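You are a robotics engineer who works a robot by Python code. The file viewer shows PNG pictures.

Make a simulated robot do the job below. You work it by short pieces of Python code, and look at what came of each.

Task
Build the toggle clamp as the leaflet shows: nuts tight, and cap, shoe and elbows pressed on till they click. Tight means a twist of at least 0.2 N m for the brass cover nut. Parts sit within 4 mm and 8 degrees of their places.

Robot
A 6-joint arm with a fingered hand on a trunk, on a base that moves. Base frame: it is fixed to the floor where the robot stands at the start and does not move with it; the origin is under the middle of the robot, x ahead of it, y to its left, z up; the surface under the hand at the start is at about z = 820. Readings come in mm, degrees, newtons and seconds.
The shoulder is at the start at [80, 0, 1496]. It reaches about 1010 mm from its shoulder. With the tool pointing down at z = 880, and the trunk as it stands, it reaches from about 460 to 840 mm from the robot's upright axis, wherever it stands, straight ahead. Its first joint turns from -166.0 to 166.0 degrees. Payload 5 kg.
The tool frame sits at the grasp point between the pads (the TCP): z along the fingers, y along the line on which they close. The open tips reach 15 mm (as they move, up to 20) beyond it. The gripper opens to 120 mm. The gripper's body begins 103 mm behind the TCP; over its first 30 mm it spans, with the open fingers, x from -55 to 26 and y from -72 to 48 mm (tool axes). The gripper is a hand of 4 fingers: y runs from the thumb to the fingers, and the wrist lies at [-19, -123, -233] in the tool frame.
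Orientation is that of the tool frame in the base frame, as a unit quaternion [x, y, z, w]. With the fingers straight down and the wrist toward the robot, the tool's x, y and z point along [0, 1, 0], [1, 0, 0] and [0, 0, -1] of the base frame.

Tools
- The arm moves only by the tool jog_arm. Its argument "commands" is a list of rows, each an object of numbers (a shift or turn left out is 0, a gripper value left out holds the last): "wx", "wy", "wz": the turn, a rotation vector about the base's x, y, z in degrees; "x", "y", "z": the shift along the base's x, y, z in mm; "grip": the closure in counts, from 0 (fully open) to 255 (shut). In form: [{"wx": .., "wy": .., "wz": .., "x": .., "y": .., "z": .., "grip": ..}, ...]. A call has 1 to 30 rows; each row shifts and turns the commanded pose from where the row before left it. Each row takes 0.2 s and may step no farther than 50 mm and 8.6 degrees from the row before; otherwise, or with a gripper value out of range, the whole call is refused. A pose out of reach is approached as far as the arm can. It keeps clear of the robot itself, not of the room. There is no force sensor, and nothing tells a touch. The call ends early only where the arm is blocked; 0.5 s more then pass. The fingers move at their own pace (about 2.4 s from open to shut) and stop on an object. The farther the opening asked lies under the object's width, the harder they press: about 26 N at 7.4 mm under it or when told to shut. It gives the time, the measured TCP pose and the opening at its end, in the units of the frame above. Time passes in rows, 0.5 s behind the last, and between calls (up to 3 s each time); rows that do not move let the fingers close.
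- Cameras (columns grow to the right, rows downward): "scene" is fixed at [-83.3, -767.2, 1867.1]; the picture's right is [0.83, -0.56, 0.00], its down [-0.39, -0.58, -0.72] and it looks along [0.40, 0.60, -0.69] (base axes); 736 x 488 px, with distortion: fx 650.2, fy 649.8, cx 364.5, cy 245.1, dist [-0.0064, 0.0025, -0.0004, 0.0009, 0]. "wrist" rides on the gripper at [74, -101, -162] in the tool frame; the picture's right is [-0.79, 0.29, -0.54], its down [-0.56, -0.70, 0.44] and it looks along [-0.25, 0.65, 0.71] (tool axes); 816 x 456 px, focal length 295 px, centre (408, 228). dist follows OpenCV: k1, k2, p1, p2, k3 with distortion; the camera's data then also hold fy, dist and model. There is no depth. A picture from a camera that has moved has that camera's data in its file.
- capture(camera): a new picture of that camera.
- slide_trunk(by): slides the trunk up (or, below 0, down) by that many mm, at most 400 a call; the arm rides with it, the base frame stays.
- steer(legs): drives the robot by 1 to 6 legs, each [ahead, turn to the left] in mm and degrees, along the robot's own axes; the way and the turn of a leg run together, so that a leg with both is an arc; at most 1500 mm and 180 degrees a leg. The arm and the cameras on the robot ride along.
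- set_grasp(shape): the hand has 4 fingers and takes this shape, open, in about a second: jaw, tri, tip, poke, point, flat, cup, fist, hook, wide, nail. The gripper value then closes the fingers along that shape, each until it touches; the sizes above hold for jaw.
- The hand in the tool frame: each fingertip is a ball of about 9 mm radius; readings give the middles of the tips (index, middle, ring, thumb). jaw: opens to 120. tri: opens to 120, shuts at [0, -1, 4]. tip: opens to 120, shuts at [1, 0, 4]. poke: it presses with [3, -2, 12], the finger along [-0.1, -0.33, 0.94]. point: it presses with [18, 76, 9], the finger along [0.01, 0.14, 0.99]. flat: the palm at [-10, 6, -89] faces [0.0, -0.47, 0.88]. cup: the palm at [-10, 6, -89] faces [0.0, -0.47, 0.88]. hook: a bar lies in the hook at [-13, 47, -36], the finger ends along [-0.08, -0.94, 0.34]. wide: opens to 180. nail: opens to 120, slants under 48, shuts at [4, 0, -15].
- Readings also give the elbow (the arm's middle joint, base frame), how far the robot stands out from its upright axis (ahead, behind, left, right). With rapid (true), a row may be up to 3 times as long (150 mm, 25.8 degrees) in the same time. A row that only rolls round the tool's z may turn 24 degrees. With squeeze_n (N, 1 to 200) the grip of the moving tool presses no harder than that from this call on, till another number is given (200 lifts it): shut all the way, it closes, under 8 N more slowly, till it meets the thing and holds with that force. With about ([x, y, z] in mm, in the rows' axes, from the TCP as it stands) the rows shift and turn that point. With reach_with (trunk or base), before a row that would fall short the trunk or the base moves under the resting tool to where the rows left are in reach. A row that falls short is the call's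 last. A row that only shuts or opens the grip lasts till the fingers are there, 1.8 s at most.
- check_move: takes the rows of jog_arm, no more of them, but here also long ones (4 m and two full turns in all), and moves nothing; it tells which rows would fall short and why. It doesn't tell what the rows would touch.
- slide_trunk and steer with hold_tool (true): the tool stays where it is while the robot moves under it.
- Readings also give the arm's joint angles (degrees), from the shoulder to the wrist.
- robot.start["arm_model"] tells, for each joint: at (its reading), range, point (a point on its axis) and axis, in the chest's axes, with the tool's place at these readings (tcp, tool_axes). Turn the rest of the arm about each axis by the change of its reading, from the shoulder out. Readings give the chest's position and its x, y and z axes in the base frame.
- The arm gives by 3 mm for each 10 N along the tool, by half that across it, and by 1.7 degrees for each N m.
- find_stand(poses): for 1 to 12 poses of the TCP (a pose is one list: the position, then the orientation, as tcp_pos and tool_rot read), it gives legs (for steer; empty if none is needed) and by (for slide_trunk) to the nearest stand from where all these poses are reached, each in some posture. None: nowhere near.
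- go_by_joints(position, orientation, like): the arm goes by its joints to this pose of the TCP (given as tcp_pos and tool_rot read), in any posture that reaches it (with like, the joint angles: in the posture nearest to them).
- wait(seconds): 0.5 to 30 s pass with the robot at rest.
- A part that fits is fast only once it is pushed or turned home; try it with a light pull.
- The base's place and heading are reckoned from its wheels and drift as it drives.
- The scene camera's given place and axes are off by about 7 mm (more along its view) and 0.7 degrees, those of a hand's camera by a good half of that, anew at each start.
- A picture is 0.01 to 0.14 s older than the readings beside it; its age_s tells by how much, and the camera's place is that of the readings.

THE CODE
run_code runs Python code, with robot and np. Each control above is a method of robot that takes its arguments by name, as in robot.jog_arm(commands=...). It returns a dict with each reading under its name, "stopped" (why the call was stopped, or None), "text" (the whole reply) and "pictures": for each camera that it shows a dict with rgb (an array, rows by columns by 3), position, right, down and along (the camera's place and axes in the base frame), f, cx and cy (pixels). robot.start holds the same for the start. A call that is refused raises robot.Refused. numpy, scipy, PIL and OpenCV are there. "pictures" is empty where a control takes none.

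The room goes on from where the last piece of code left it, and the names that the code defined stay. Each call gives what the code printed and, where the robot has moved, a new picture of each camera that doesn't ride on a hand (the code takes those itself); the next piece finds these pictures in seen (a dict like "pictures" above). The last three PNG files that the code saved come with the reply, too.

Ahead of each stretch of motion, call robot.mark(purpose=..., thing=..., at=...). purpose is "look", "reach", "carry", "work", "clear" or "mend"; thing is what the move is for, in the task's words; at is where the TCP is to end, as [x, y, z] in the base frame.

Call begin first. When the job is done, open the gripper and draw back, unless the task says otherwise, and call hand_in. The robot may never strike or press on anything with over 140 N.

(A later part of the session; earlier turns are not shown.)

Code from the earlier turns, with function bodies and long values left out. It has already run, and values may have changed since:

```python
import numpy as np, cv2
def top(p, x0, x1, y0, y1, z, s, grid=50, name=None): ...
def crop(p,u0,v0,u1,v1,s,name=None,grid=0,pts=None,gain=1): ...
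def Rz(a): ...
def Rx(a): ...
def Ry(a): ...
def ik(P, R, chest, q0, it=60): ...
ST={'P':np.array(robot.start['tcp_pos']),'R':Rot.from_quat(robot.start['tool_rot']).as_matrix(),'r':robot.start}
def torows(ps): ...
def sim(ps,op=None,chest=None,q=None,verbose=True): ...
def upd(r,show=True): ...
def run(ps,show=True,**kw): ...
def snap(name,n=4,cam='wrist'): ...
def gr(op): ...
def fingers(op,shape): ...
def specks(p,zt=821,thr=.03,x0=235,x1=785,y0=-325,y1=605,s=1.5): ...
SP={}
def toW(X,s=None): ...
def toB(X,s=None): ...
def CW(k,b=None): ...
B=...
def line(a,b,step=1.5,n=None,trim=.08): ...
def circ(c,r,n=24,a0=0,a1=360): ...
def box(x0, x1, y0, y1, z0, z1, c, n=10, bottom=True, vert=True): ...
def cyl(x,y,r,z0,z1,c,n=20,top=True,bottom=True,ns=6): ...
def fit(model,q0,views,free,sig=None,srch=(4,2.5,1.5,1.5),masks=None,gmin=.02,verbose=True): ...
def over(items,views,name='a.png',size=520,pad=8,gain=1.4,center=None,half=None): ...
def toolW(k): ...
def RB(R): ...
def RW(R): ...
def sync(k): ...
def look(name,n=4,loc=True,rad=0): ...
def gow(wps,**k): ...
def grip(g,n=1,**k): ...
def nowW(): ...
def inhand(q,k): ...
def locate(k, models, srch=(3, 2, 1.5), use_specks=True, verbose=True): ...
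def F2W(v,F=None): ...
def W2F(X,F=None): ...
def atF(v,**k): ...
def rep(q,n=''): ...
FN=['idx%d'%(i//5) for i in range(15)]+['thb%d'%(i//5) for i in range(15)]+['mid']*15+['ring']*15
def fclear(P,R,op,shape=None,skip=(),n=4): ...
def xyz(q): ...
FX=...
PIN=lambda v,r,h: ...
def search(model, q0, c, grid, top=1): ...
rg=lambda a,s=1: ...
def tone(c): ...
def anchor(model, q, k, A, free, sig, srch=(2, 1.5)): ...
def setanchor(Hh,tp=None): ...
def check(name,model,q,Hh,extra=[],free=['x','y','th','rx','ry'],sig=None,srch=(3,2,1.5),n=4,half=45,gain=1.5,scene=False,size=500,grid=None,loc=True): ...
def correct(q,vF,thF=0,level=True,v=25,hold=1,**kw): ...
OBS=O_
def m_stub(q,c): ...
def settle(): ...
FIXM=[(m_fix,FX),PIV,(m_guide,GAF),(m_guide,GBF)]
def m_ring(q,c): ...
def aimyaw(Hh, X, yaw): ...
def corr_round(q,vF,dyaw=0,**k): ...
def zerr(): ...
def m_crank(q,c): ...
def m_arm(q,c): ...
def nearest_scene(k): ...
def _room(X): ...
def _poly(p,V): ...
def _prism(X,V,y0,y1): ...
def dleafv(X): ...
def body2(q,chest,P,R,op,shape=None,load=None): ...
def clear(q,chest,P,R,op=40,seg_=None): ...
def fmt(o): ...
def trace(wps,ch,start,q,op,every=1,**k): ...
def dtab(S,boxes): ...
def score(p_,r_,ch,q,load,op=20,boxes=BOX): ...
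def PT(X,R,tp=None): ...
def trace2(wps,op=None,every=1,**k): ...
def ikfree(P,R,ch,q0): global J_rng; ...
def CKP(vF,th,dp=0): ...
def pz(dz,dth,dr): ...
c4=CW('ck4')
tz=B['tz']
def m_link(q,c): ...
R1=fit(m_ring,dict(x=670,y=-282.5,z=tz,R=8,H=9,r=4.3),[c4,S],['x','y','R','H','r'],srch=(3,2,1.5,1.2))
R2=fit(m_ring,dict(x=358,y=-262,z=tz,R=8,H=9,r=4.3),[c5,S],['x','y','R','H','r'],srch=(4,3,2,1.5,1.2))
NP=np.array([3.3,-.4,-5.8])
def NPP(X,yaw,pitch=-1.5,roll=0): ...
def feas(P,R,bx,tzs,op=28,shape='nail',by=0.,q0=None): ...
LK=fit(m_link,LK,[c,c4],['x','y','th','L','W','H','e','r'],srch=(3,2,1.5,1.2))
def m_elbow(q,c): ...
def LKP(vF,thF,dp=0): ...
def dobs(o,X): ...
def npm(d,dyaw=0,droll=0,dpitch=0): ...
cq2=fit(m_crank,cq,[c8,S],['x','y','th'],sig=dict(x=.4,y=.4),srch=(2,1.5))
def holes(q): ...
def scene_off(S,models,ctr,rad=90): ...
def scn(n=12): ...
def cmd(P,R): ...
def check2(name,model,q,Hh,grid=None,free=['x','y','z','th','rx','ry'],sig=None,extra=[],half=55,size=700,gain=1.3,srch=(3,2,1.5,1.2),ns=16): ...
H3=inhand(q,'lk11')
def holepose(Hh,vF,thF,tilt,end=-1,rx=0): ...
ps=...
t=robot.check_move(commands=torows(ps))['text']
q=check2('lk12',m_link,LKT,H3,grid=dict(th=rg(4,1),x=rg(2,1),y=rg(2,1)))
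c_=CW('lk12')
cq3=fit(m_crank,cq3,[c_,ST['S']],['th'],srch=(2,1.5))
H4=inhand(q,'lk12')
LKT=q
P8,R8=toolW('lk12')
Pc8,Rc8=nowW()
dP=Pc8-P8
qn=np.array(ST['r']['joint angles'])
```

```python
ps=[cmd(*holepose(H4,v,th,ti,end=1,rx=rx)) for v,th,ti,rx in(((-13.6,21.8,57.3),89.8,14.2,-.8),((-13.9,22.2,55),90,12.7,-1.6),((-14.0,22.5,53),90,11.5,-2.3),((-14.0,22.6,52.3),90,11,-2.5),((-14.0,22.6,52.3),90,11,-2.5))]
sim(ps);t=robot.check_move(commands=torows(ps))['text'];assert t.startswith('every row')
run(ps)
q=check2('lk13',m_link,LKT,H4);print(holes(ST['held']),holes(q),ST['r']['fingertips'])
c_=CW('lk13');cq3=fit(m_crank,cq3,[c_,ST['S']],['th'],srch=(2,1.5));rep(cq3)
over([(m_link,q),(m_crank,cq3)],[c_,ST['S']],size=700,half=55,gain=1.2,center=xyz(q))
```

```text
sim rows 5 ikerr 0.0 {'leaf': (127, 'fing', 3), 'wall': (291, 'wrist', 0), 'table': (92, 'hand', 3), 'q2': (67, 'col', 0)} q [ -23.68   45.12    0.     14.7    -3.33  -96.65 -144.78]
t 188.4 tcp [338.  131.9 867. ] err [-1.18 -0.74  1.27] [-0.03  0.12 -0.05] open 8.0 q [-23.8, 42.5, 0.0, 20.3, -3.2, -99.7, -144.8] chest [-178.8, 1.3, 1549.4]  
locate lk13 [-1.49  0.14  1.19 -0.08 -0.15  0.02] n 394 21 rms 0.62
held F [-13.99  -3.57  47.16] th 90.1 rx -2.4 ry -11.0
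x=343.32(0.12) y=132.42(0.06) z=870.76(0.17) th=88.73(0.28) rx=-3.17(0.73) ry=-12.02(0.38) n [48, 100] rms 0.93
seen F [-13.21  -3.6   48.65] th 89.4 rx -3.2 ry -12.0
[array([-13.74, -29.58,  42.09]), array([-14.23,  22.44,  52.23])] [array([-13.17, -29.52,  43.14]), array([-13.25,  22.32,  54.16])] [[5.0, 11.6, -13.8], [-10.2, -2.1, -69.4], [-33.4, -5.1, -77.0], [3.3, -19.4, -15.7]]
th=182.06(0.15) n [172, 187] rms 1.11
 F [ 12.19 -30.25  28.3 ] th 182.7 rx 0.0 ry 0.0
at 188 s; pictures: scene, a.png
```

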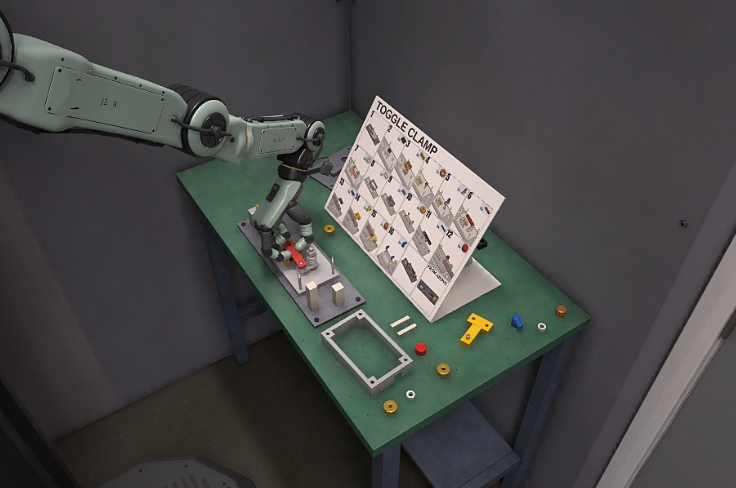

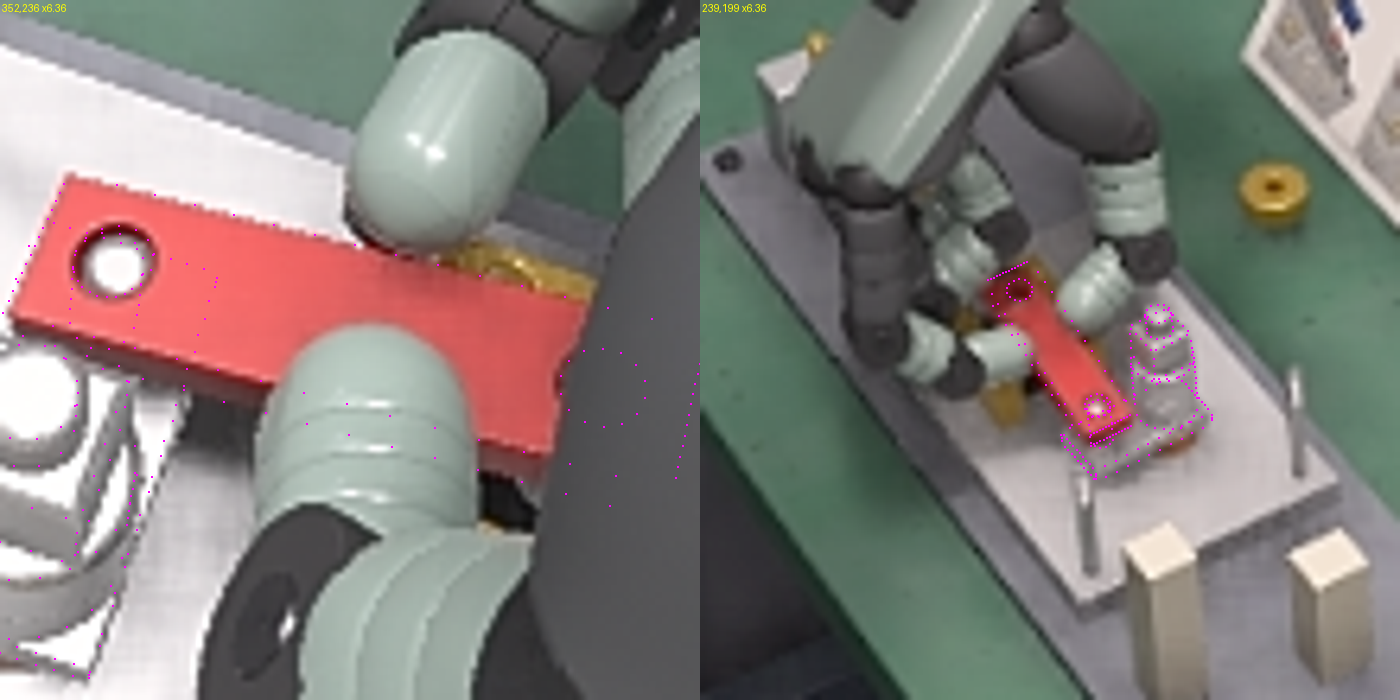

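```python
H5=inhand(ST['held'],'lk13');LKT=ST['held']
robot.mark(purpose='carry',thing='red link',at=[float(v) for v in ST['P']+[0,0,-5.5]])
r=robot.slide_trunk(by=-5.3);ST['P']=ST['P']+[0,0,-5.3];upd(r)
q=check2('lk14',m_link,LKT,H5,grid=dict(ry=rg(6,1.5),z=rg(2,1)));print(holes(ST['held']),holes(q),ST['r']['fingertips'])
crop(ST['S'],272,228,322,278,18,'s.png',gain=1.6)
```

```text
t 189.1 tcp [336.3 132.3 861.6] err [-2.88 -0.34  1.17] [ 0.04  0.02 -0.11] open 8.3 q [-23.8, 42.6, 0.0, 20.1, -3.2, -99.5, -144.8] chest [-178.4, -0.5, 1546.2]  
locate lk14 [-0.87 -0.23  0.91 -0.14 -0.06  0.  ] n 386 20 rms 0.62
held F [-14.02  -3.13  42.37] th 90.0 rx -2.4 ry -11.1
x=342.30(0.12) y=132.60(0.06) z=864.95(0.19) th=89.43(0.27) rx=-1.85(0.80) ry=-10.15(0.41) n [46, 88] rms 0.77
seen F [-14.23  -3.44  42.85] th 90.1 rx -1.9 ry -10.2
[array([-13.78, -29.13,  37.27]), array([-14.26,  22.87,  47.47])] [array([-14.03, -29.52,  38.18]), array([-14.44,  22.65,  47.52])] [[5.0, 11.6, -13.8], [-10.2, -2.1, -69.4], [-33.4, -5.1, -77.0], [3.2, -18.9, -15.0]]
at 189 s; pictures: scene, a.png, s.png
```

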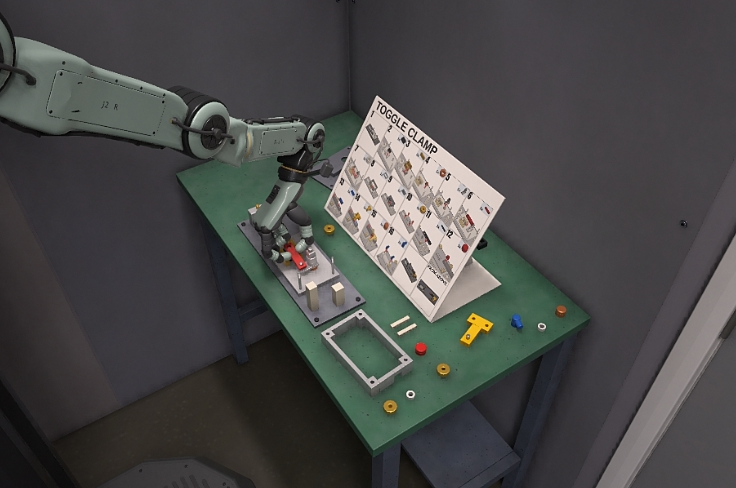

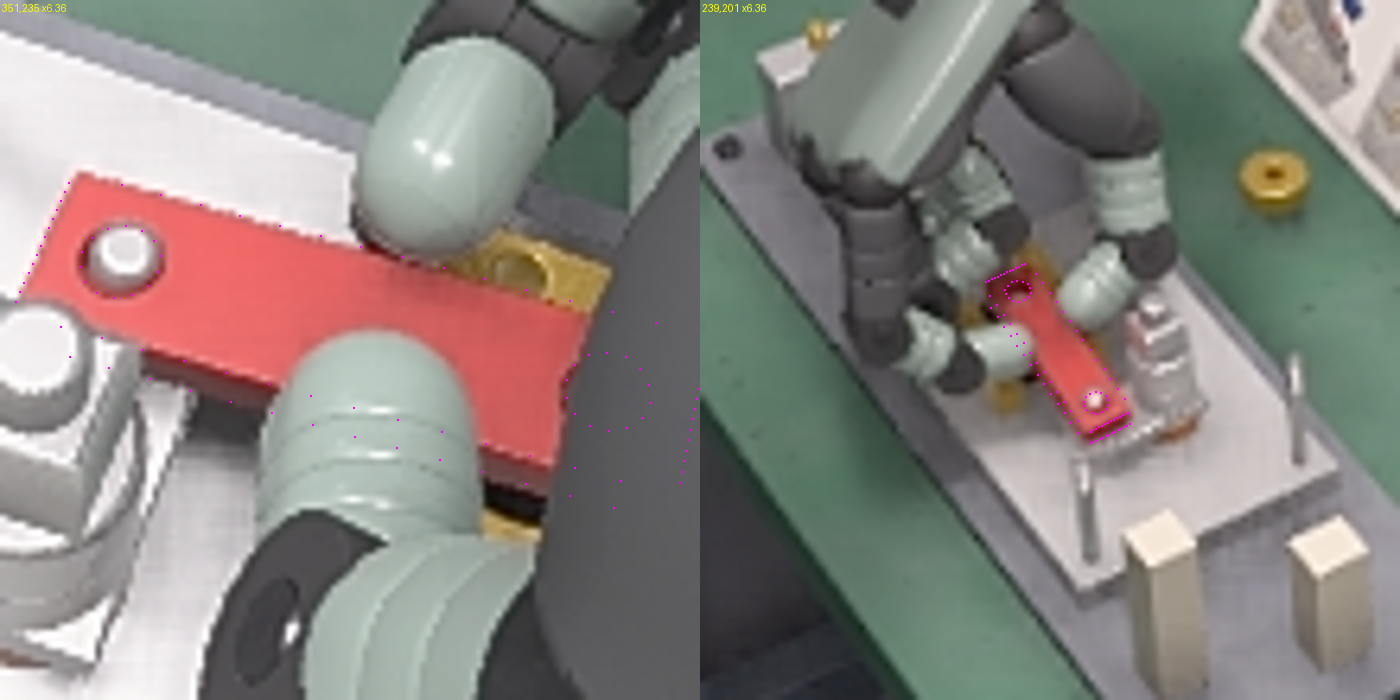

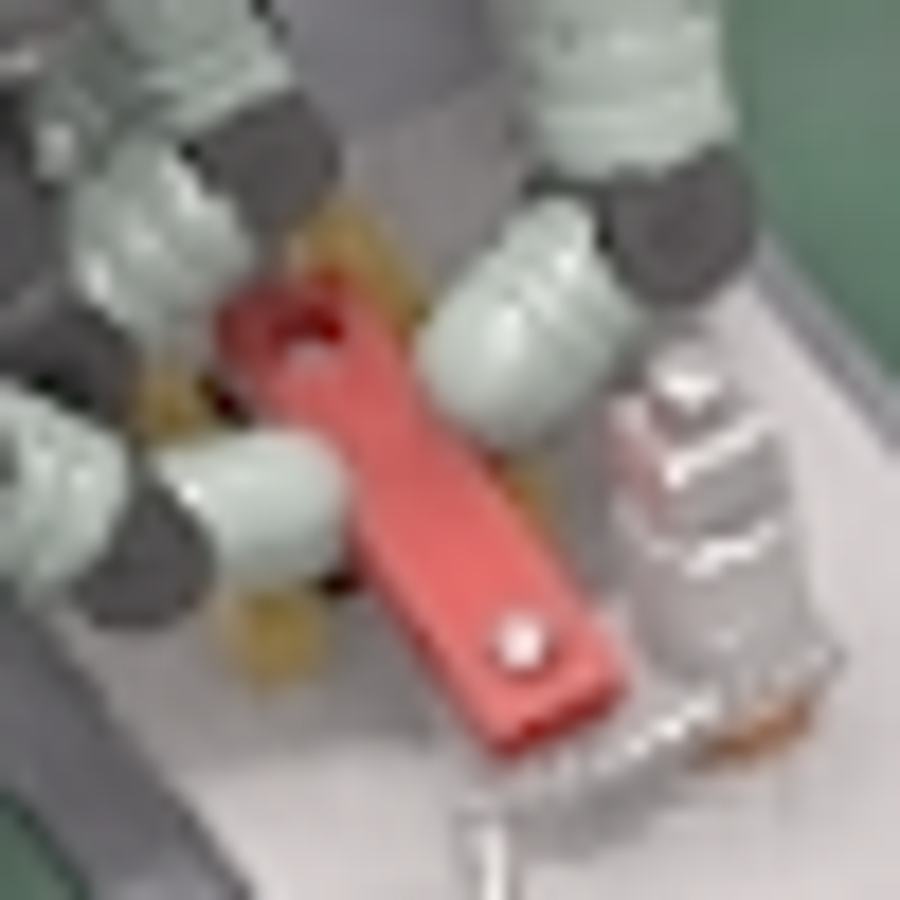

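```python
robot.mark(purpose='clear',thing='red link',at=[float(v) for v in ST['P']+[0,0,30]])
grip(gr(25))
Pw,Rw=nowW();Np=Pw+Rw@NP
ps=[npm((0,0,4),0,-1),npm((0,.5,12),0,-4,1),npm((0,1,23),-3,-8,2),npm((0,1,33),-7,-12,3),npm((0,1,38),-10,-14,3)]
sim(ps);t=robot.check_move(commands=torows(ps))['text'];print(t[:200])
OBS['crsq']=('r',12,-30,7.5,0,71);OBS['cpin']=('c',-14,-30.2,4,49)
for p_,r_,g in ps:print(fclear(toW(p_),RW(r_),26,n=2))
p=snap('lk15',5);p['seg']=ST['seg'];SP['lk15']=specks(CW('lk15'),B['tz'],thr=.02);c=locate('lk15',FIXM);SP.pop('lk15');S=scn(16)
q=fit(m_link,dict(LK,**atF((-14,-3.6,34),th=89.3,rx=0,ry=0)),[c,S],['x','y','z','th','rx','ry'],sig=dict(x=1,y=1,z=2,th=2,rx=2,ry=3),srch=(3,2,1.5));rep(q)
cq3=fit(m_crank,dict(cq3,th=179.5),[c,S],['th','rx','ry'],srch=(3,2,1.5));rep(cq3)
over([(m_link,q),(m_crank,cq3)],[c,S],size=700,half=55,gain=1.2,center=xyz(q))
```

```text
t 190.7 tcp [337.5 131.9 862.5] err [-1.68 -0.74  2.07] [-0.29 -0.29 -0.07] open 25.8 q [-23.9, 41.9, 0.0, 21.3, -3.5, -99.9, -144.5] chest [-178.5, -0.6, 1546.4]  
tips [3.8, 22.8, -15.5] [2.9, -22.6, -15.7]
sim rows 5 ikerr 0.0 {'leaf': (120, 'fing', 0), 'wall': (298, 'wrist', 0), 'table': (92, 'hand', 0), 'q2': (53, 'col', 4)} q [ -18.09   27.55    0.     58.76    7.6  -114.07 -145.41]
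every row is in reach
fingertips at the last pose, as now bent (base frame): [[314.0, 138.0, 912.0], [337.0, 155.0, 953.0], [344.0, 177.0, 960.0], [357.0, 130.0, 920.0]]
[(4.4, 'idx2', 'guideB'), (8.8, 'ring', 'stud-1+1')]
[(10.1, 'thb1', 'crsq'), (11.9, 'idx2', 'guideB')]
[(13.0, 'thb2', 'crsq'), (13.5, 'thb2', 'cranktop')]
[(16.0, 'thb2', 'cranktop'), (17.8, 'thb2', 'crsq')]
[(18.1, 'thb2', 'cranktop'), (20.9, 'thb2', 'crsq')]
locate lk15 [-0.71 -0.09  0.68 -0.15 -0.01 -0.11] n 418 20 rms 0.63
x=342.83(0.11) y=132.73(0.06) z=856.35(0.14) th=89.64(0.23) rx=2.76(0.89) ry=0.15(0.29) n [45, 108] rms 0.81
 F [-13.71  -3.3   34.24] th 90.3 rx 2.8 ry 0.2
th=179.72(0.15) rx=0.07(0.06) ry=-0.18(0.07) n [167, 195] rms 1.10
 F [ 12.19 -30.25  28.3 ] th 180.4 rx 0.1 ry -0.2
at 191 s; pictures: scene, a.png
```

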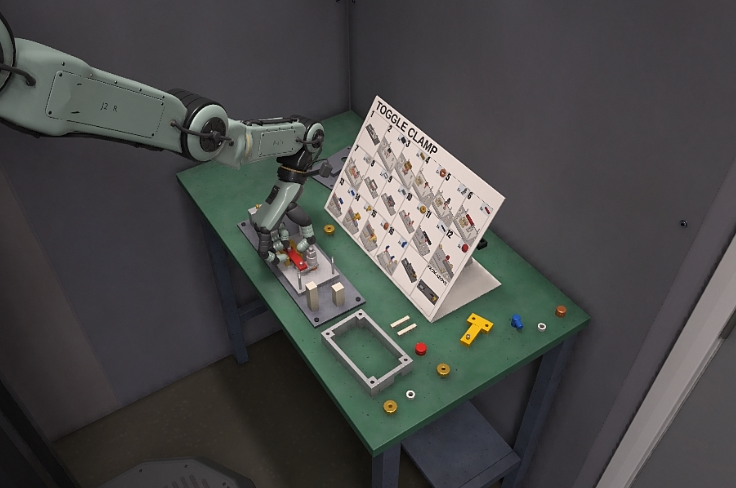

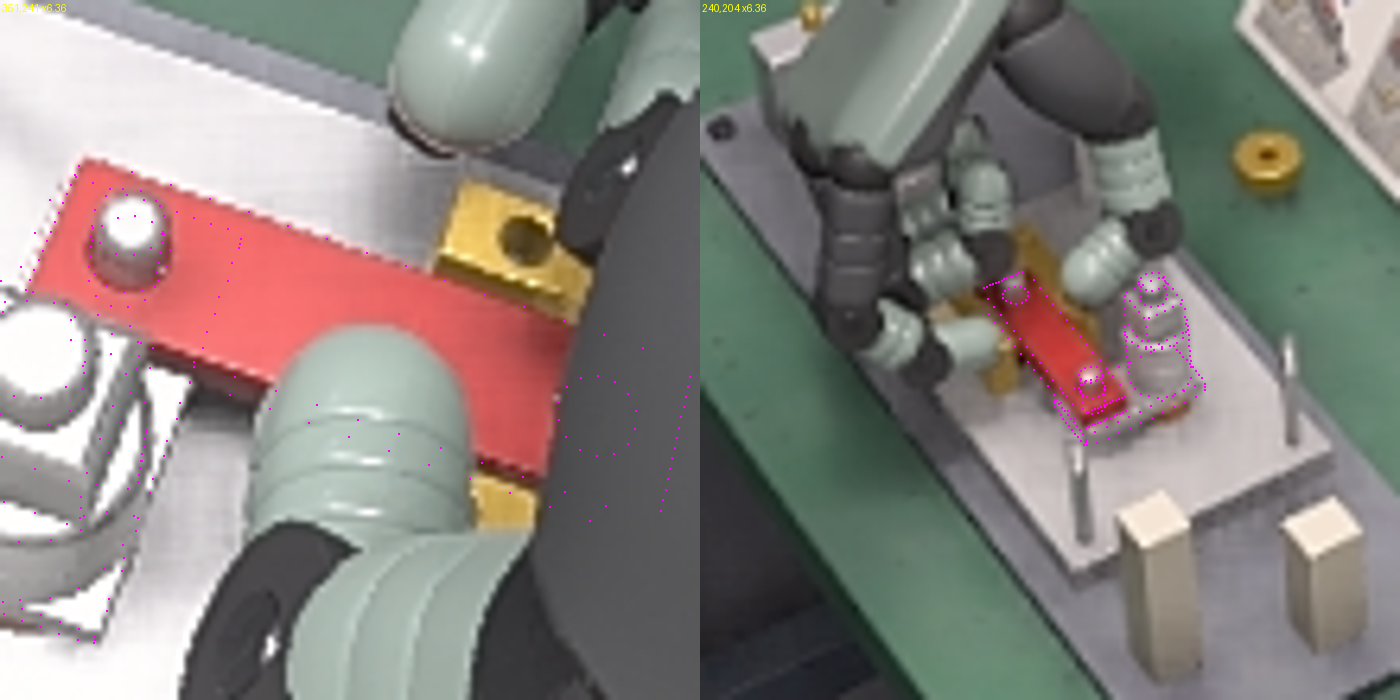

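```python
LKF=q;OBS['link']=('b',-23,-5,-39,32,41)
S=scn(24);c5=CW('ck5');c6=CW('ck6');cl=CW('lk1')
top(c5,250,520,-310,-20,tz+30,3.6,name='t.png')
crop(S,310,295,440,425,8,'s.png',gain=1.2,grid=10)
```

```text
at 191 s; pictures: t.png, s.png
```

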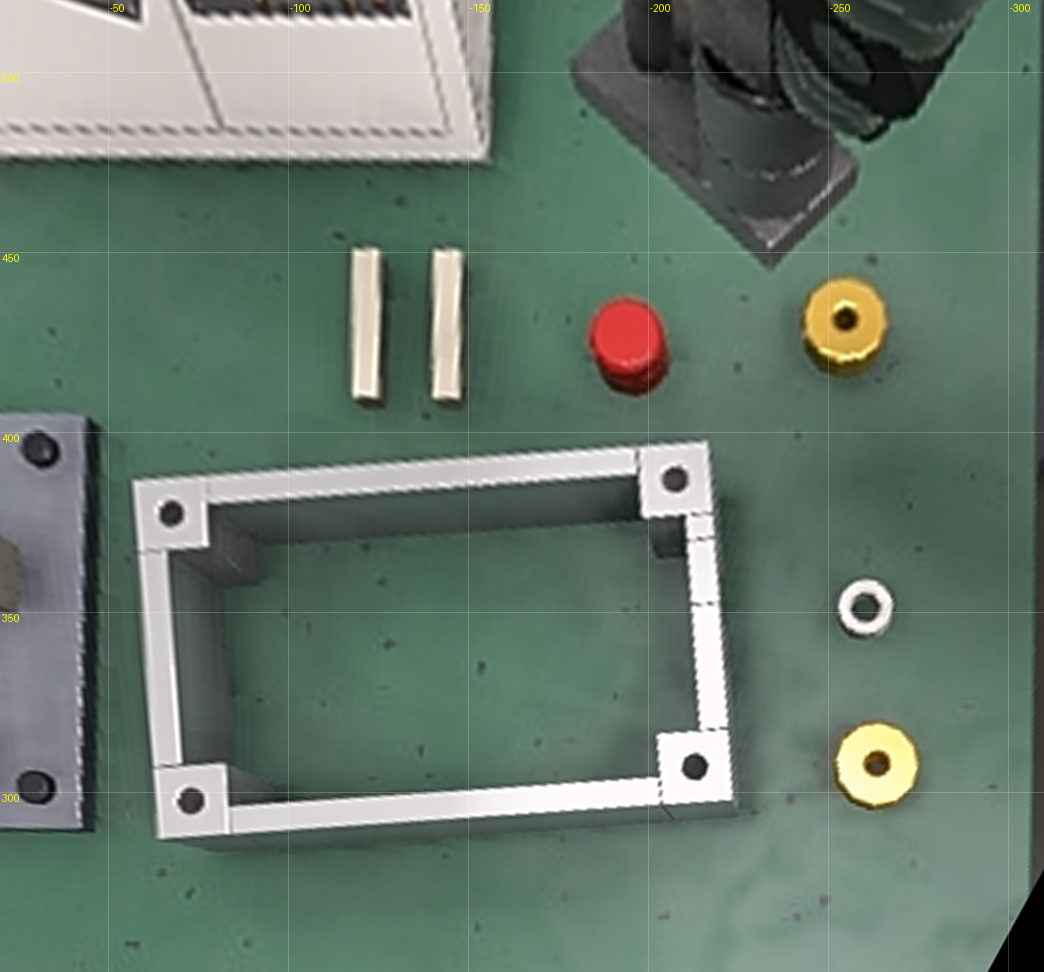

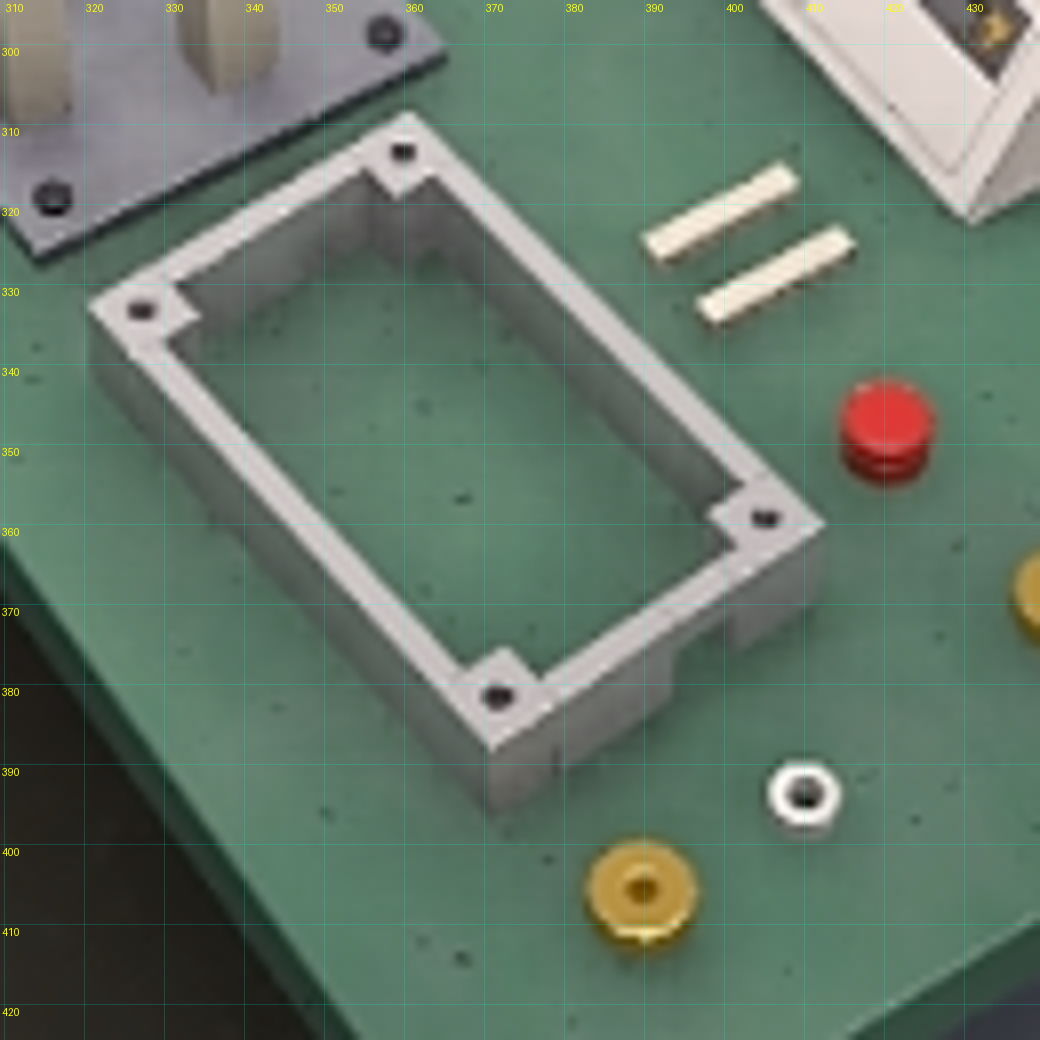

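```python
def m_frame(q,c):
    a,b,h,w=q['a'],q['b'],q['H'],q['w'];o=[box(-a,a,-b,b,0,h,c,n=20)]
    o+=[line((s*(a-w),-b+20,h),(s*(a-w),b-20,h),n=16) for s in(-1,1)]+[line((-a+20,s*(b-w),h),(a-20,s*(b-w),h),n=10) for s in(-1,1)]
    for s in(-1,1):
        for t in(-1,1):o+=[circ((s*q['hx'],t*q['hy'],h),q['r'],12),line((s*(a-20),t*(b-20),h),(s*(a-20),t*(b-w),h),n=3),line((s*(a-20),t*(b-20),h),(s*(a-w),t*(b-20),h),n=3)]
    return np.concatenate(o)
FR=fit(m_frame,dict(x=342.5,y=-140,z=tz,th=4,a=50,b=80,H=30,w=8,hx=40,hy=70,r=3.5),[c5,c6,S],['x','y','th','a','b','H','w','hx','hy','r'],srch=(3,2,1.5,1.2))
def m_disc(q,c): return cyl(0,0,q['R'],0,q['H'],c,n=20)
N1=fit(m_ring,dict(x=312,y=-264,z=tz,R=12,H=12,r=3.4),[c5,S],['x','y','R','H','r'],srch=(4,3,2,1.5,1.2))
N2=fit(m_ring,dict(x=442,y=-254,z=tz,R=12,H=12,r=3.4),[c5,S],['x','y','R','H','r'],srch=(4,3,2,1.5,1.2))
CAP=fit(m_disc,dict(x=436,y=-191,z=tz,R=11,H=15),[c5,S,c4],['x','y','R','H'],srch=(4,3,2,1.5,1.2))
SH=fit(m_disc,dict(x=731,y=-277,z=tz,R=10,H=15),[c4,S,cl],['x','y','R','H'],srch=(4,3,2,1.5,1.2))
over([(m_frame,FR),(m_ring,N1),(m_ring,N2),(m_disc,CAP),(m_ring,R2)],[c5,S],size=750,gain=1.1)
TOBS={'frame':('R',FR['x'],FR['y'],50,80,FR['th'],tz+30),'n1':('c',N1['x'],N1['y'],12.3,tz+12),'n2':('c',N2['x'],N2['y'],12.3,tz+12),'cap':('c',CAP['x'],CAP['y'],11,tz+16),'shoe':('c',SH['x'],SH['y'],10.5,tz+16),
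 'elbow':('c',634.3,-244.4,8,tz+24),'spout':('R',632.5,-256,5.5,11,-12,tz+22),'Tbar':('R',573,-206,12,24,19,tz+10),'Tstem':('R',541,-217.5,27,10,19,tz+10),'st1':('b',420,465,-120,-108,tz+8),'st2':('b',420,465,-143,-131,tz+8),
 'r1':('c',R1['x'],R1['y'],8,tz+8),'r2':('c',R2['x'],R2['y'],8,tz+8),'foot':('b',493,686,-151,271,tz+4)}
def dobs(o,X):
    if o[0]=='R':
        v=Rz(-o[5])@np.array([X[0]-o[1],X[1]-o[2],0]);h=np.hypot(max(abs(v[0])-o[3],0),max(abs(v[1])-o[4],0))
    elif o[0]=='r':
        v=Rz(-o[4])@np.array([X[0]-o[1],X[1]-o[2],0]);h=np.hypot(max(abs(v[0])-o[3],0),max(abs(v[1])-o[3],0))
    elif o[0]=='b':h=np.hypot(max(o[1]-X[0],X[0]-o[2],0),max(o[3]-X[1],X[1]-o[4],0))
    else:h=max(np.hypot(X[0]-o[1],X[1]-o[2])-o[3],0)
    return np.hypot(h,max(X[2]-o[-1],0))
def tclear(P,R,op,shape=None,skip=(),n=3):
    S_=[(P+R@X,r) for X,r in fingers(op,shape or ST['shape'])]
    L=sorted((min((dobs(o,X)-r,FN[i]) for i,(X,r) in enumerate(S_))+(k,)) for k,o in TOBS.items() if k not in skip)
    return [(round(float(d),1),f,k) for d,f,k in L[:n]]
for yw in range(-120,181,15):
    print(yw,'pick2',tclear(*NPP((R2['x'],R2['y'],tz-1),yw),26,skip=('r2',),n=1),'pick1',tclear(*NPP((R1['x'],R1['y'],tz-1),yw),26,skip=('r1',),n=1),
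      'cpin',min(fclear(*NPP(F2W((-14,-30.2,43.5)),yw),op,skip=('cpin','link'),n=1) for op in(14,24)),'spin',min(fclear(*NPP(F2W((-14,22.8,43.5)),yw),op,skip=('spin','link','guideA','guideB'),n=1) for op in(14,24)))
```

```text
x=341.99(0.02) y=-140.49(0.02) th=3.91(0.02) a=49.77(0.03) b=79.76(0.03) H=30.92(0.05) w=7.67(0.04) hx=39.94(0.05) hy=69.92(0.05) r=3.68(0.03) n [248, 118, 252] rms 0.54
x=311.12(0.08) y=-264.41(0.06) R=11.62(0.05) H=14.37(0.31) r=3.80(0.07) n [64, 58] rms 0.79
x=440.74(0.18) y=-255.19(0.09) R=11.67(0.07) H=14.03(0.32) r=3.34(0.11) n [59, 59] rms 0.80
x=436.28(0.05) y=-191.34(0.06) R=10.85(0.04) H=13.47(0.27) n [31, 38, 39] rms 0.83
x=730.76(0.21) y=-276.77(0.11) R=9.41(0.10) H=15.87(0.33) n [32, 41, 0] rms 0.71
-120 pick2 [(-4.3, 'thb1', 'frame')] pick1 [(3.5, 'ring', 'spout')] cpin [(-7.3, 'idx1', 'stud-1-1')] spin [(6.3, 'thb2', 'rod')]
-105 pick2 [(-9.9, 'thb1', 'frame')] pick1 [(7.1, 'ring', 'spout')] cpin [(-0.2, 'mid', 'stud-1-1')] spin [(2.2, 'idx1', 'cpin')]
-90 pick2 [(-11.0, 'thb1', 'frame')] pick1 [(10.4, 'ring', 'spout')] cpin [(-1.6, 'mid', 'stud-1-1')] spin [(-0.8, 'idx1', 'cpin')]
-75 pick2 [(-11.0, 'thb1', 'frame')] pick1 [(10.5, 'thb1', 'elbow')] cpin [(-6.1, 'ring', 'stud-1-1')] spin [(-9.7, 'idx1', 'crsq')]
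-60 pick2 [(-11.0, 'thb1', 'frame')] pick1 [(-0.1, 'thb1', 'elbow')] cpin [(-4.7, 'ring', 'stud-1-1')] spin [(-8.7, 'idx1', 'crsq')]
-45 pick2 [(-7.0, 'thb1', 'frame')] pick1 [(-9.1, 'thb1', 'elbow')] cpin [(-1.7, 'idx2', 'crank')] spin [(-0.1, 'thb1', 'stud-1+1')]
-30 pick2 [(0.3, 'thb1', 'frame')] pick1 [(-11.0, 'thb1', 'spout')] cpin [(-7.4, 'idx2', 'crank')] spin [(2.9, 'ring', 'crsq')]
-15 pick2 [(-4.8, 'thb1', 'n1')] pick1 [(-10.4, 'thb1', 'spout')] cpin [(-9.5, 'idx2', 'crank')] spin [(-8.1, 'ring', 'crsq')]
0 pick2 [(-10.9, 'thb1', 'n1')] pick1 [(-8.5, 'idx1', 'shoe')] cpin [(-9.5, 'idx2', 'crank')] spin [(-4.2, 'ring', 'crsq')]
15 pick2 [(-10.9, 'thb1', 'n1')] pick1 [(-4.2, 'idx1', 'shoe')] cpin [(-9.5, 'idx2', 'crank')] spin [(3.5, 'ring', 'crsq')]
30 pick2 [(-4.6, 'thb1', 'n1')] pick1 [(5.9, 'mid', 'shoe')] cpin [(-10.0, 'mid', 'cranktop')] spin [(3.8, 'idx0', 'stud+1+1')]
45 pick2 [(-9.2, 'idx0', 'frame')] pick1 [(4.0, 'ring', 'shoe')] cpin [(-10.0, 'mid', 'cranktop')] spin [(5.5, 'idx0', 'stud+1+1')]
60 pick2 [(-10.0, 'idx1', 'frame')] pick1 [(1.9, 'ring', 'shoe')] cpin [(-10.0, 'thb1', 'stud-1-1')] spin [(7.0, 'idx2', 'rod')]
75 pick2 [(-10.0, 'idx1', 'frame')] pick1 [(3.7, 'ring', 'shoe')] cpin [(-8.5, 'mid', 'crsq')] spin [(4.5, 'idx1', 'cyl')]
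90 pick2 [(-10.0, 'idx1', 'frame')] pick1 [(10.7, 'ring', 'shoe')] cpin [(-7.2, 'mid', 'crsq')] spin [(0.2, 'thb1', 'cpin')]
105 pick2 [(-10.0, 'idx1', 'frame')] pick1 [(5.6, 'idx1', 'elbow')] cpin [(-6.3, 'mid', 'crsq')] spin [(-4.2, 'idx1', 'stud-1+1')]
120 pick2 [(-11.0, 'ring', 'frame')] pick1 [(-7.7, 'idx1', 'elbow')] cpin [(-4.0, 'mid', 'crsq')] spin [(-6.8, 'idx1', 'stud-1+1')]
135 pick2 [(-11.0, 'ring', 'frame')] pick1 [(-10.0, 'idx1', 'elbow')] cpin [(-1.9, 'thb2', 'crank')] spin [(0.1, 'thb1', 'crsq')]
150 pick2 [(-11.0, 'ring', 'frame')] pick1 [(-10.0, 'idx1', 'spout')] cpin [(-7.4, 'thb2', 'crank')] spin [(4.2, 'mid', 'stud-1+1')]
165 pick2 [(-11.0, 'ring', 'frame')] pick1 [(-3.9, 'idx1', 'spout')] cpin [(-9.5, 'thb2', 'crank')] spin [(-3.3, 'ring', 'stud-1+1')]
180 pick2 [(-10.3, 'ring', 'frame')] pick1 [(-5.7, 'ring', 'elbow')] cpin [(-11.0, 'thb1', 'crank')] spin [(-3.9, 'ring', 'stud-1+1')]
at 191 s; pictures: a.png
```

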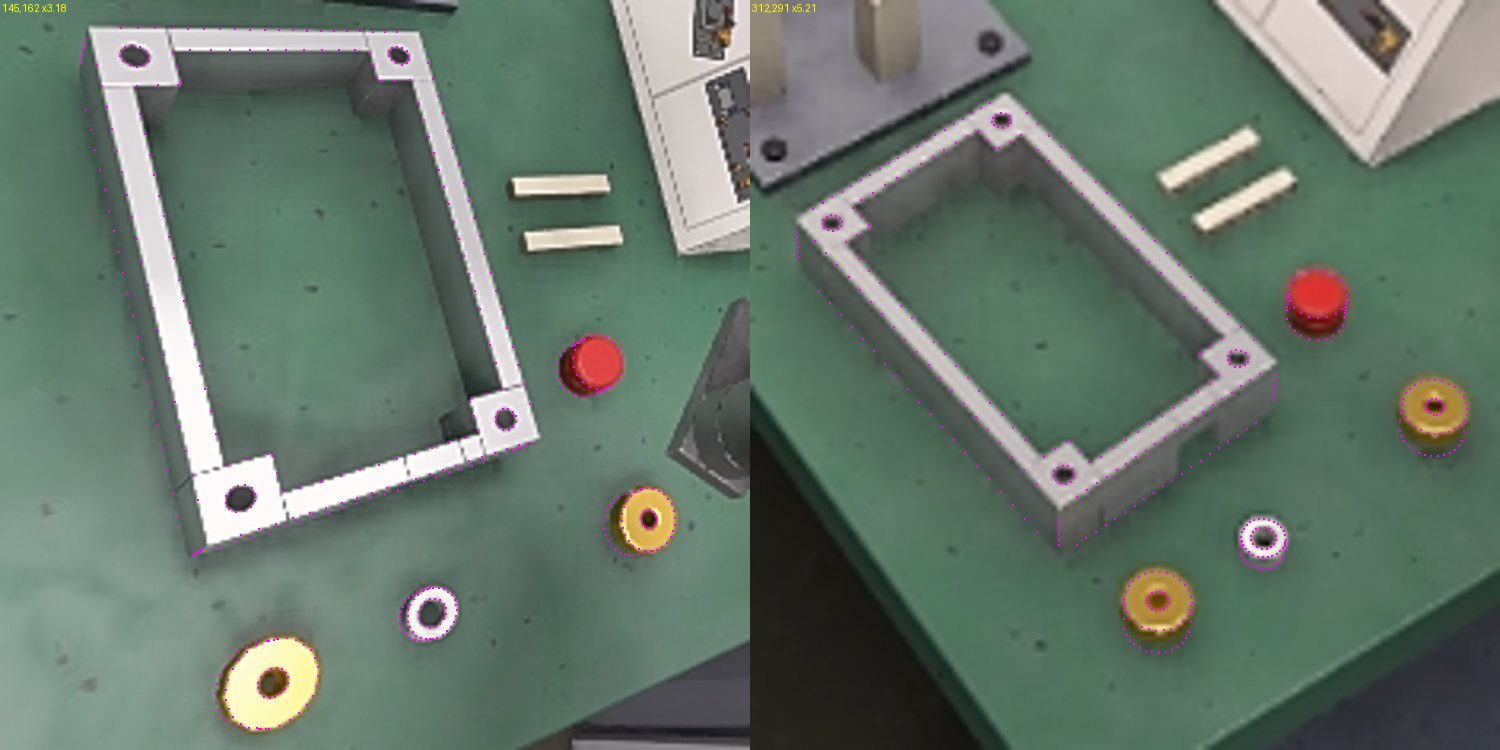

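```python
TOBS['frame']=('R',FR['x'],FR['y'],50,80,FR['th'],tz+31);TOBS['n1']=('c',N1['x'],N1['y'],12,tz+14.5);TOBS['n2']=('c',N2['x'],N2['y'],12,tz+14.5)
def best(f,rng): 
    L=[(f(y),y) for y in rng];L.sort(key=lambda t:-t[0][0]);return L[0]
for ro in(-15,-10,-5,0,5,10,15):
    a=best(lambda yw:tclear(*NPP((R2['x'],R2['y'],tz-1),yw,-1.5,ro),23,skip=('r2',),n=1)[0],range(-40,-15,2))
    b=best(lambda yw:tclear(*NPP((R1['x'],R1['y'],tz-1),yw,-1.5,ro),24,skip=('r1',),n=1)[0],range(15,50,3))
    c=best(lambda yw:min(fclear(*NPP(F2W((-14,-30.2,44.5)),yw,-1.5,ro),op,skip=('cpin','link'),n=1) for op in(14,23))[0],range(-112,-40,3))
    d=best(lambda yw:min(fclear(*NPP(F2W((-14,22.8,44.5)),yw,-1.5,ro),op,skip=('spin','link','guideA','guideB'),n=1) for op in(14,23))[0],range(10,80,4))
    print(ro,'pick2',a,'pick1',b,'cpin',c,'spin',d)
```

```text
-15 pick2 ((-0.0, 'thb1', 'frame'), -18) pick1 ((13.4, 'ring', 'shoe'), 42) cpin ((3.5, 'thb1', 'guideA'), -97) spin ((11.1, 'idx0', 'stud+1+1'), 10)
-10 pick2 ((1.5, 'thb1', 'frame'), -20) pick1 ((10.6, 'ring', 'shoe'), 42) cpin ((2.1, 'thb1', 'spin'), -94) spin ((10.3, 'idx0', 'stud+1+1'), 14)
-5 pick2 ((1.9, 'thb1', 'n1'), -22) pick1 ((8.2, 'mid', 'shoe'), 39) cpin ((1.6, 'mid', 'stud-1-1'), -109) spin ((9.3, 'ring', 'cranktop'), 18)
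0 pick2 ((3.1, 'thb1', 'frame'), -26) pick1 ((6.0, 'mid', 'shoe'), 39) cpin ((1.3, 'idx1', 'stud-1-1'), -109) spin ((8.5, 'idx2', 'rod'), 50)
5 pick2 ((3.7, 'thb1', 'n1'), -28) pick1 ((4.4, 'mid', 'shoe'), 30) cpin ((0.6, 'mid', 'stud-1-1'), -106) spin ((8.3, 'idx2', 'rod'), 54)
10 pick2 ((4.5, 'thb1', 'frame'), -32) pick1 ((3.0, 'mid', 'shoe'), 30) cpin ((1.1, 'idx1', 'stud-1-1'), -106) spin ((8.1, 'idx2', 'rod'), 58)
15 pick2 ((5.4, 'thb1', 'n1'), -34) pick1 ((1.9, 'mid', 'shoe'), 30) cpin ((0.3, 'mid', 'stud-1-1'), -103) spin ((8.1, 'idx2', 'rod'), 58)
at 191 s; pictures: none, as the robot has not moved
```

```python
Pw,Rw=nowW();Np=Pw+Rw@NP
X2=xyz(R2)
def Wp(p): return (toW(p[0]),RW(p[1]))
wps=[Wp(npm((0,.5,12),0,-4,1)),Wp(npm((0,1,36),-10,-14,4)),NPP(F2W((-10,-25,100)),135,10,0),NPP(F2W((0,-150,118)),70,5,0),NPP((X2[0],X2[1]+30,tz+85),0,0,3)+(gr(23.5),),NPP((X2[0],X2[1],tz+45),-25,-1.5,5)+(gr(23.5),),NPP((X2[0],X2[1],tz+34),-28,-1.5,5)+(gr(23.5),)]
ps=trace2(wps,v=[40,70,120,200,200,100,50],w=42,every=2)
for p_,r_,g in ps[:14]:print(fclear(toW(p_),RW(r_),26,n=1),end=' ')
for p_,r_,g in ps[-8:]:print(tclear(toW(p_),RW(r_),26,n=1),end=' ')
print(robot.check_move(commands=torows(ps)[:30])['text'][:200])
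```

```text
0 [341. 132. 863.] [ -24.   42.    0.   22.   -3. -100. -145.] e0 leaf 119(fing) wall 298(wrist) 
2 [341. 134. 881.] [ -21.   32.    0.   47.    1. -110. -147.] e0 leaf 129(fing) wall 305(wrist) 
4 [343. 130. 901.] [ -16.   26.    0.   62.   10. -113. -141.] e0 leaf 141(fing) wall 309(wrist) 
6 [347. 120. 910.] [ -11.   23.    0.   69.   18. -112. -129.] e0 leaf 148(fing) wall 315(wrist) 
8 [350. 101. 918.] [  -6.   20.    0.   75.   24. -109. -118.] e0 leaf 156(fing) wall 327(wrist) 
10 [352.  69. 922.] [   0.   17.    0.   80.   28. -107. -108.] e0 leaf 158(fing) wall 342(hand) 
12 [354.  37. 927.] [   6.   14.    0.   84.   30. -103.  -97.] e0 leaf 149(fing) wall 362(hand) 
14 [356.   5. 931.] [ 12.  12.   0.  88.  32. -99. -87.] e0 leaf 141(fing) wall 366(hand) 
16 [358. -33. 931.] [ 17.  10.   0.  91.  32. -94. -78.] e0 leaf 135(fing) wall 357(hand) 
18 [358. -84. 924.] [ 24.   8.   0.  91.  32. -88. -70.] e0 leaf 130(fing) wall 355(hand) 
20 [ 359. -135.  916.] [ 30.   7.   0.  91.  31. -81. -62.] e0 leaf 127(fing) wall 356(hand) 
22 [ 359. -185.  909.] [ 35.   6.   0.  90.  29. -74. -53.] e0 leaf 117(fing) wall 356(fing) 
24 [ 359. -232.  899.] [ 38.   6.   0.  88.  26. -67. -41.] e0 leaf 131(fing) wall 351(fing) 
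26 [ 359. -254.  874.] [ 38.   4.   0.  85.  20. -56. -26.] e0 leaf 149(fing) wall 353(fing) 
28 [ 358. -264.  853.] [ 37.   4.   0.  82.  13. -49. -13.] e0 leaf 157(fing) wall 356(fing) 
29 [ 358. -264.  850.] [ 36.   4.   0.  82.  12. -48. -12.] e0 leaf 157(fing) wall 357(fing) 
[(2.8, 'idx2', 'guideB')] [(9.2, 'thb1', 'crsq')] [(11.6, 'thb2', 'crsq')] [(14.1, 'thb2', 'cranktop')] [(15.5, 'thb2', 'cranktop')] [(16.4, 'thb2', 'cranktop')] [(20.1, 'thb2', 'cranktop')] [(24.7, 'thb2', 'cranktop')] [(31.3, 'thb2', 'cranktop')] [(32.4, 'idx2', 'cranktop')] [(34.3, 'idx2', 'cranktop')] [(35.5, 'idx1', 'cranktop')] [(38.2, 'idx1', 'cranktop')] [(45.5, 'idx1', 'cranktop')] [(60.9, 'idx2', 'frame')] [(57.0, 'idx2', 'frame')] [(52.2, 'thb2', 'frame')] [(43.2, 'thb2', 'frame')] [(32.6, 'thb1', 'frame')] [(23.1, 'thb1', 'frame')] [(15.9, 'thb1', 'frame')] [(13.5, 'thb1', 'frame')] every row is in reach
fingertips at the last pose, as now bent (base frame): [[375.0, -271.0, 867.0], [342.0, -275.0, 905.0], [328.0, -293.0, 913.0], [334.0, -251.0, 866.0]]
at 191 s; pictures: scene
```

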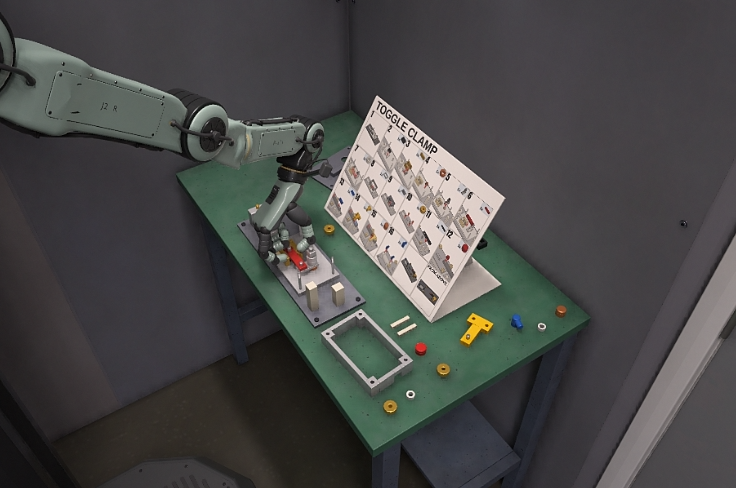

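```python
wps=[w if len(w)==2 else (w[0],w[1],gr(21.8)) for w in wps]
robot.mark(purpose='reach',thing='white ring',at=[float(v) for v in toB(NPP((X2[0],X2[1],tz-1.2),-28,-1.5,5)[0])])
gow(wps,v=[40,70,120,200,200,100,50],w=42);settle()
c=look('r2a',6)
q=fit(m_ring,R2,[c],['x','y'],srch=(3,2,1.5,1.2));P,R=toolW('r2a');print('nail point',P+R@NP,ST['r']['fingertips'])
over([(m_ring,q)],[c],size=800,half=110,gain=1.3)
```

```text
sim rows 30 ikerr 0.0 {'leaf': (117, 'fing', 22), 'wall': (298, 'wrist', 0), 'table': (90, 'hand', 0), 'q2': (29, 'col', 29)} q [ 36.33   3.66   0.    81.73  12.3  -48.2  -11.85]
t 197.1 tcp [ 354.2 -263.2  851.2] err [-2.02  0.48  1.52] [ 0.48  0.04 -0.1 ] open 20.9 q [36.8, 3.6, 0.0, 82.2, 12.8, -49.0, -12.1] chest [-178.5, -0.9, 1546.4]  
t 197.6 tcp [ 354.3 -263.   851.3] err [-1.92  0.68  1.62] [ 0.58  0.1  -0.04] open 20.9 q [36.7, 3.6, 0.0, 82.3, 12.8, -49.0, -12.2] chest [-178.5, -0.9, 1546.4]  
obs {'r2a': 55} rms 0.64
  r2a [-0.39 -0.61 -0.08  0.01  0.04  0.01]
 seg 3 [ 1.89 -0.35  0.3   0.04]
x=359.04(0.06) y=-261.11(0.07) n [51] rms 0.68
nail point [ 356.84 -259.85  857.77] [[4.4, 19.9, -14.0], [-11.4, -4.1, -54.9], [-33.0, -8.1, -65.3], [2.9, -21.5, -16.8]]
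at 198 s; pictures: scene, a.png
```

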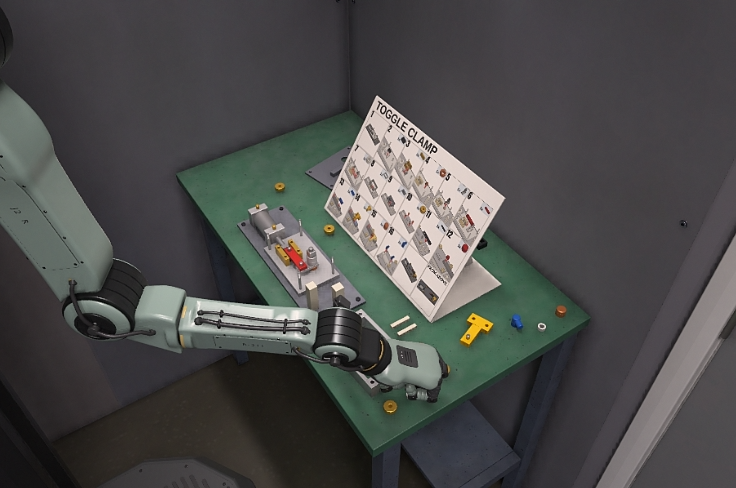

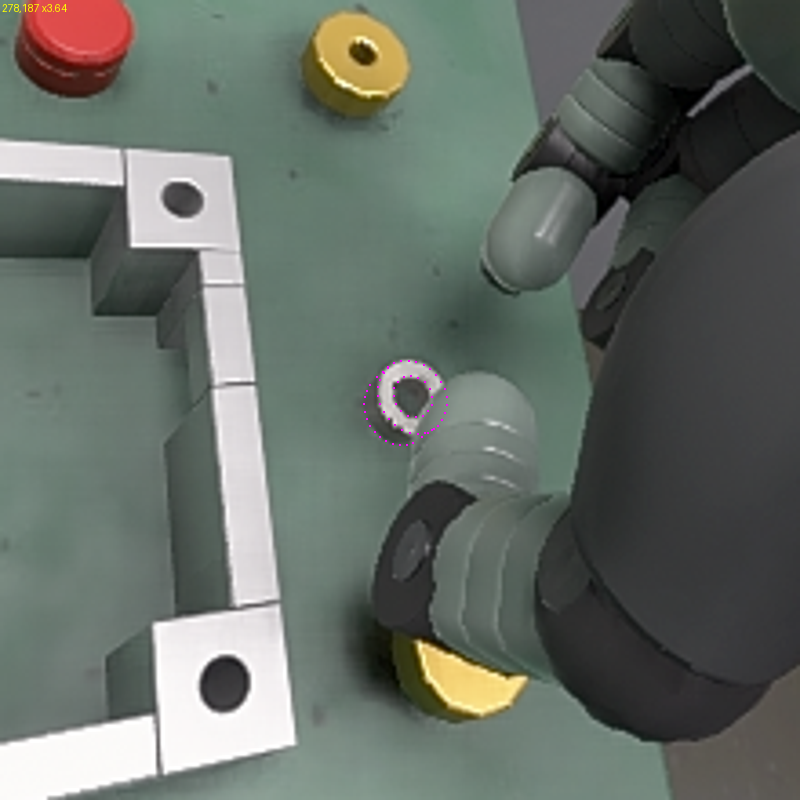

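```python
sync('r2a');X2=xyz(q);R2=q
def NPB(X,yaw,pitch=-1.5,roll=0,g=None):
    P,R=NPP(X,yaw,pitch,roll);return (toB(P),RB(R),g)
ps=[NPB((X2[0],X2[1],tz+z),-28,-1.5,5) for z in(31,24,16,10,10)]
run(ps)
c=look('r2b',6)
q=fit(m_ring,R2,[c],['x','y'],srch=(3,2,1.5,1.2));P,R=toolW('r2b');print('nail point',P+R@NP,ST['r']['fingertips'])
over([(m_ring,q)],[c],size=800,half=90,gain=1.4)
```

```text
sync [-2.32  1.54  1.73] [ 0.45  0.11 -0.05]
t 198.8 tcp [ 356.6 -265.3  824.8] err [ 0.49 -1.84 -0.89] [-0.14 -0.06  0.13] open 20.9 q [36.5, 4.6, 0.0, 76.4, 13.3, -43.8, -13.5] chest [-178.5, -0.9, 1546.4]  
obs {'r2b': 2} rms 0.64
  r2b [-0.85  0.59 -0.41 -0.04 -0.14 -0.05]
 seg 3 [ 1.88 -0.34  0.29  0.04]
x=359.78(0.08) y=-261.22(0.06) n [45] rms 0.72
nail point [ 359.56 -261.8   831.34] [[4.4, 19.9, -14.0], [-11.4, -4.1, -54.9], [-33.0, -8.1, -65.3], [2.9, -21.5, -16.8]]
at 199 s; pictures: scene, a.png
```

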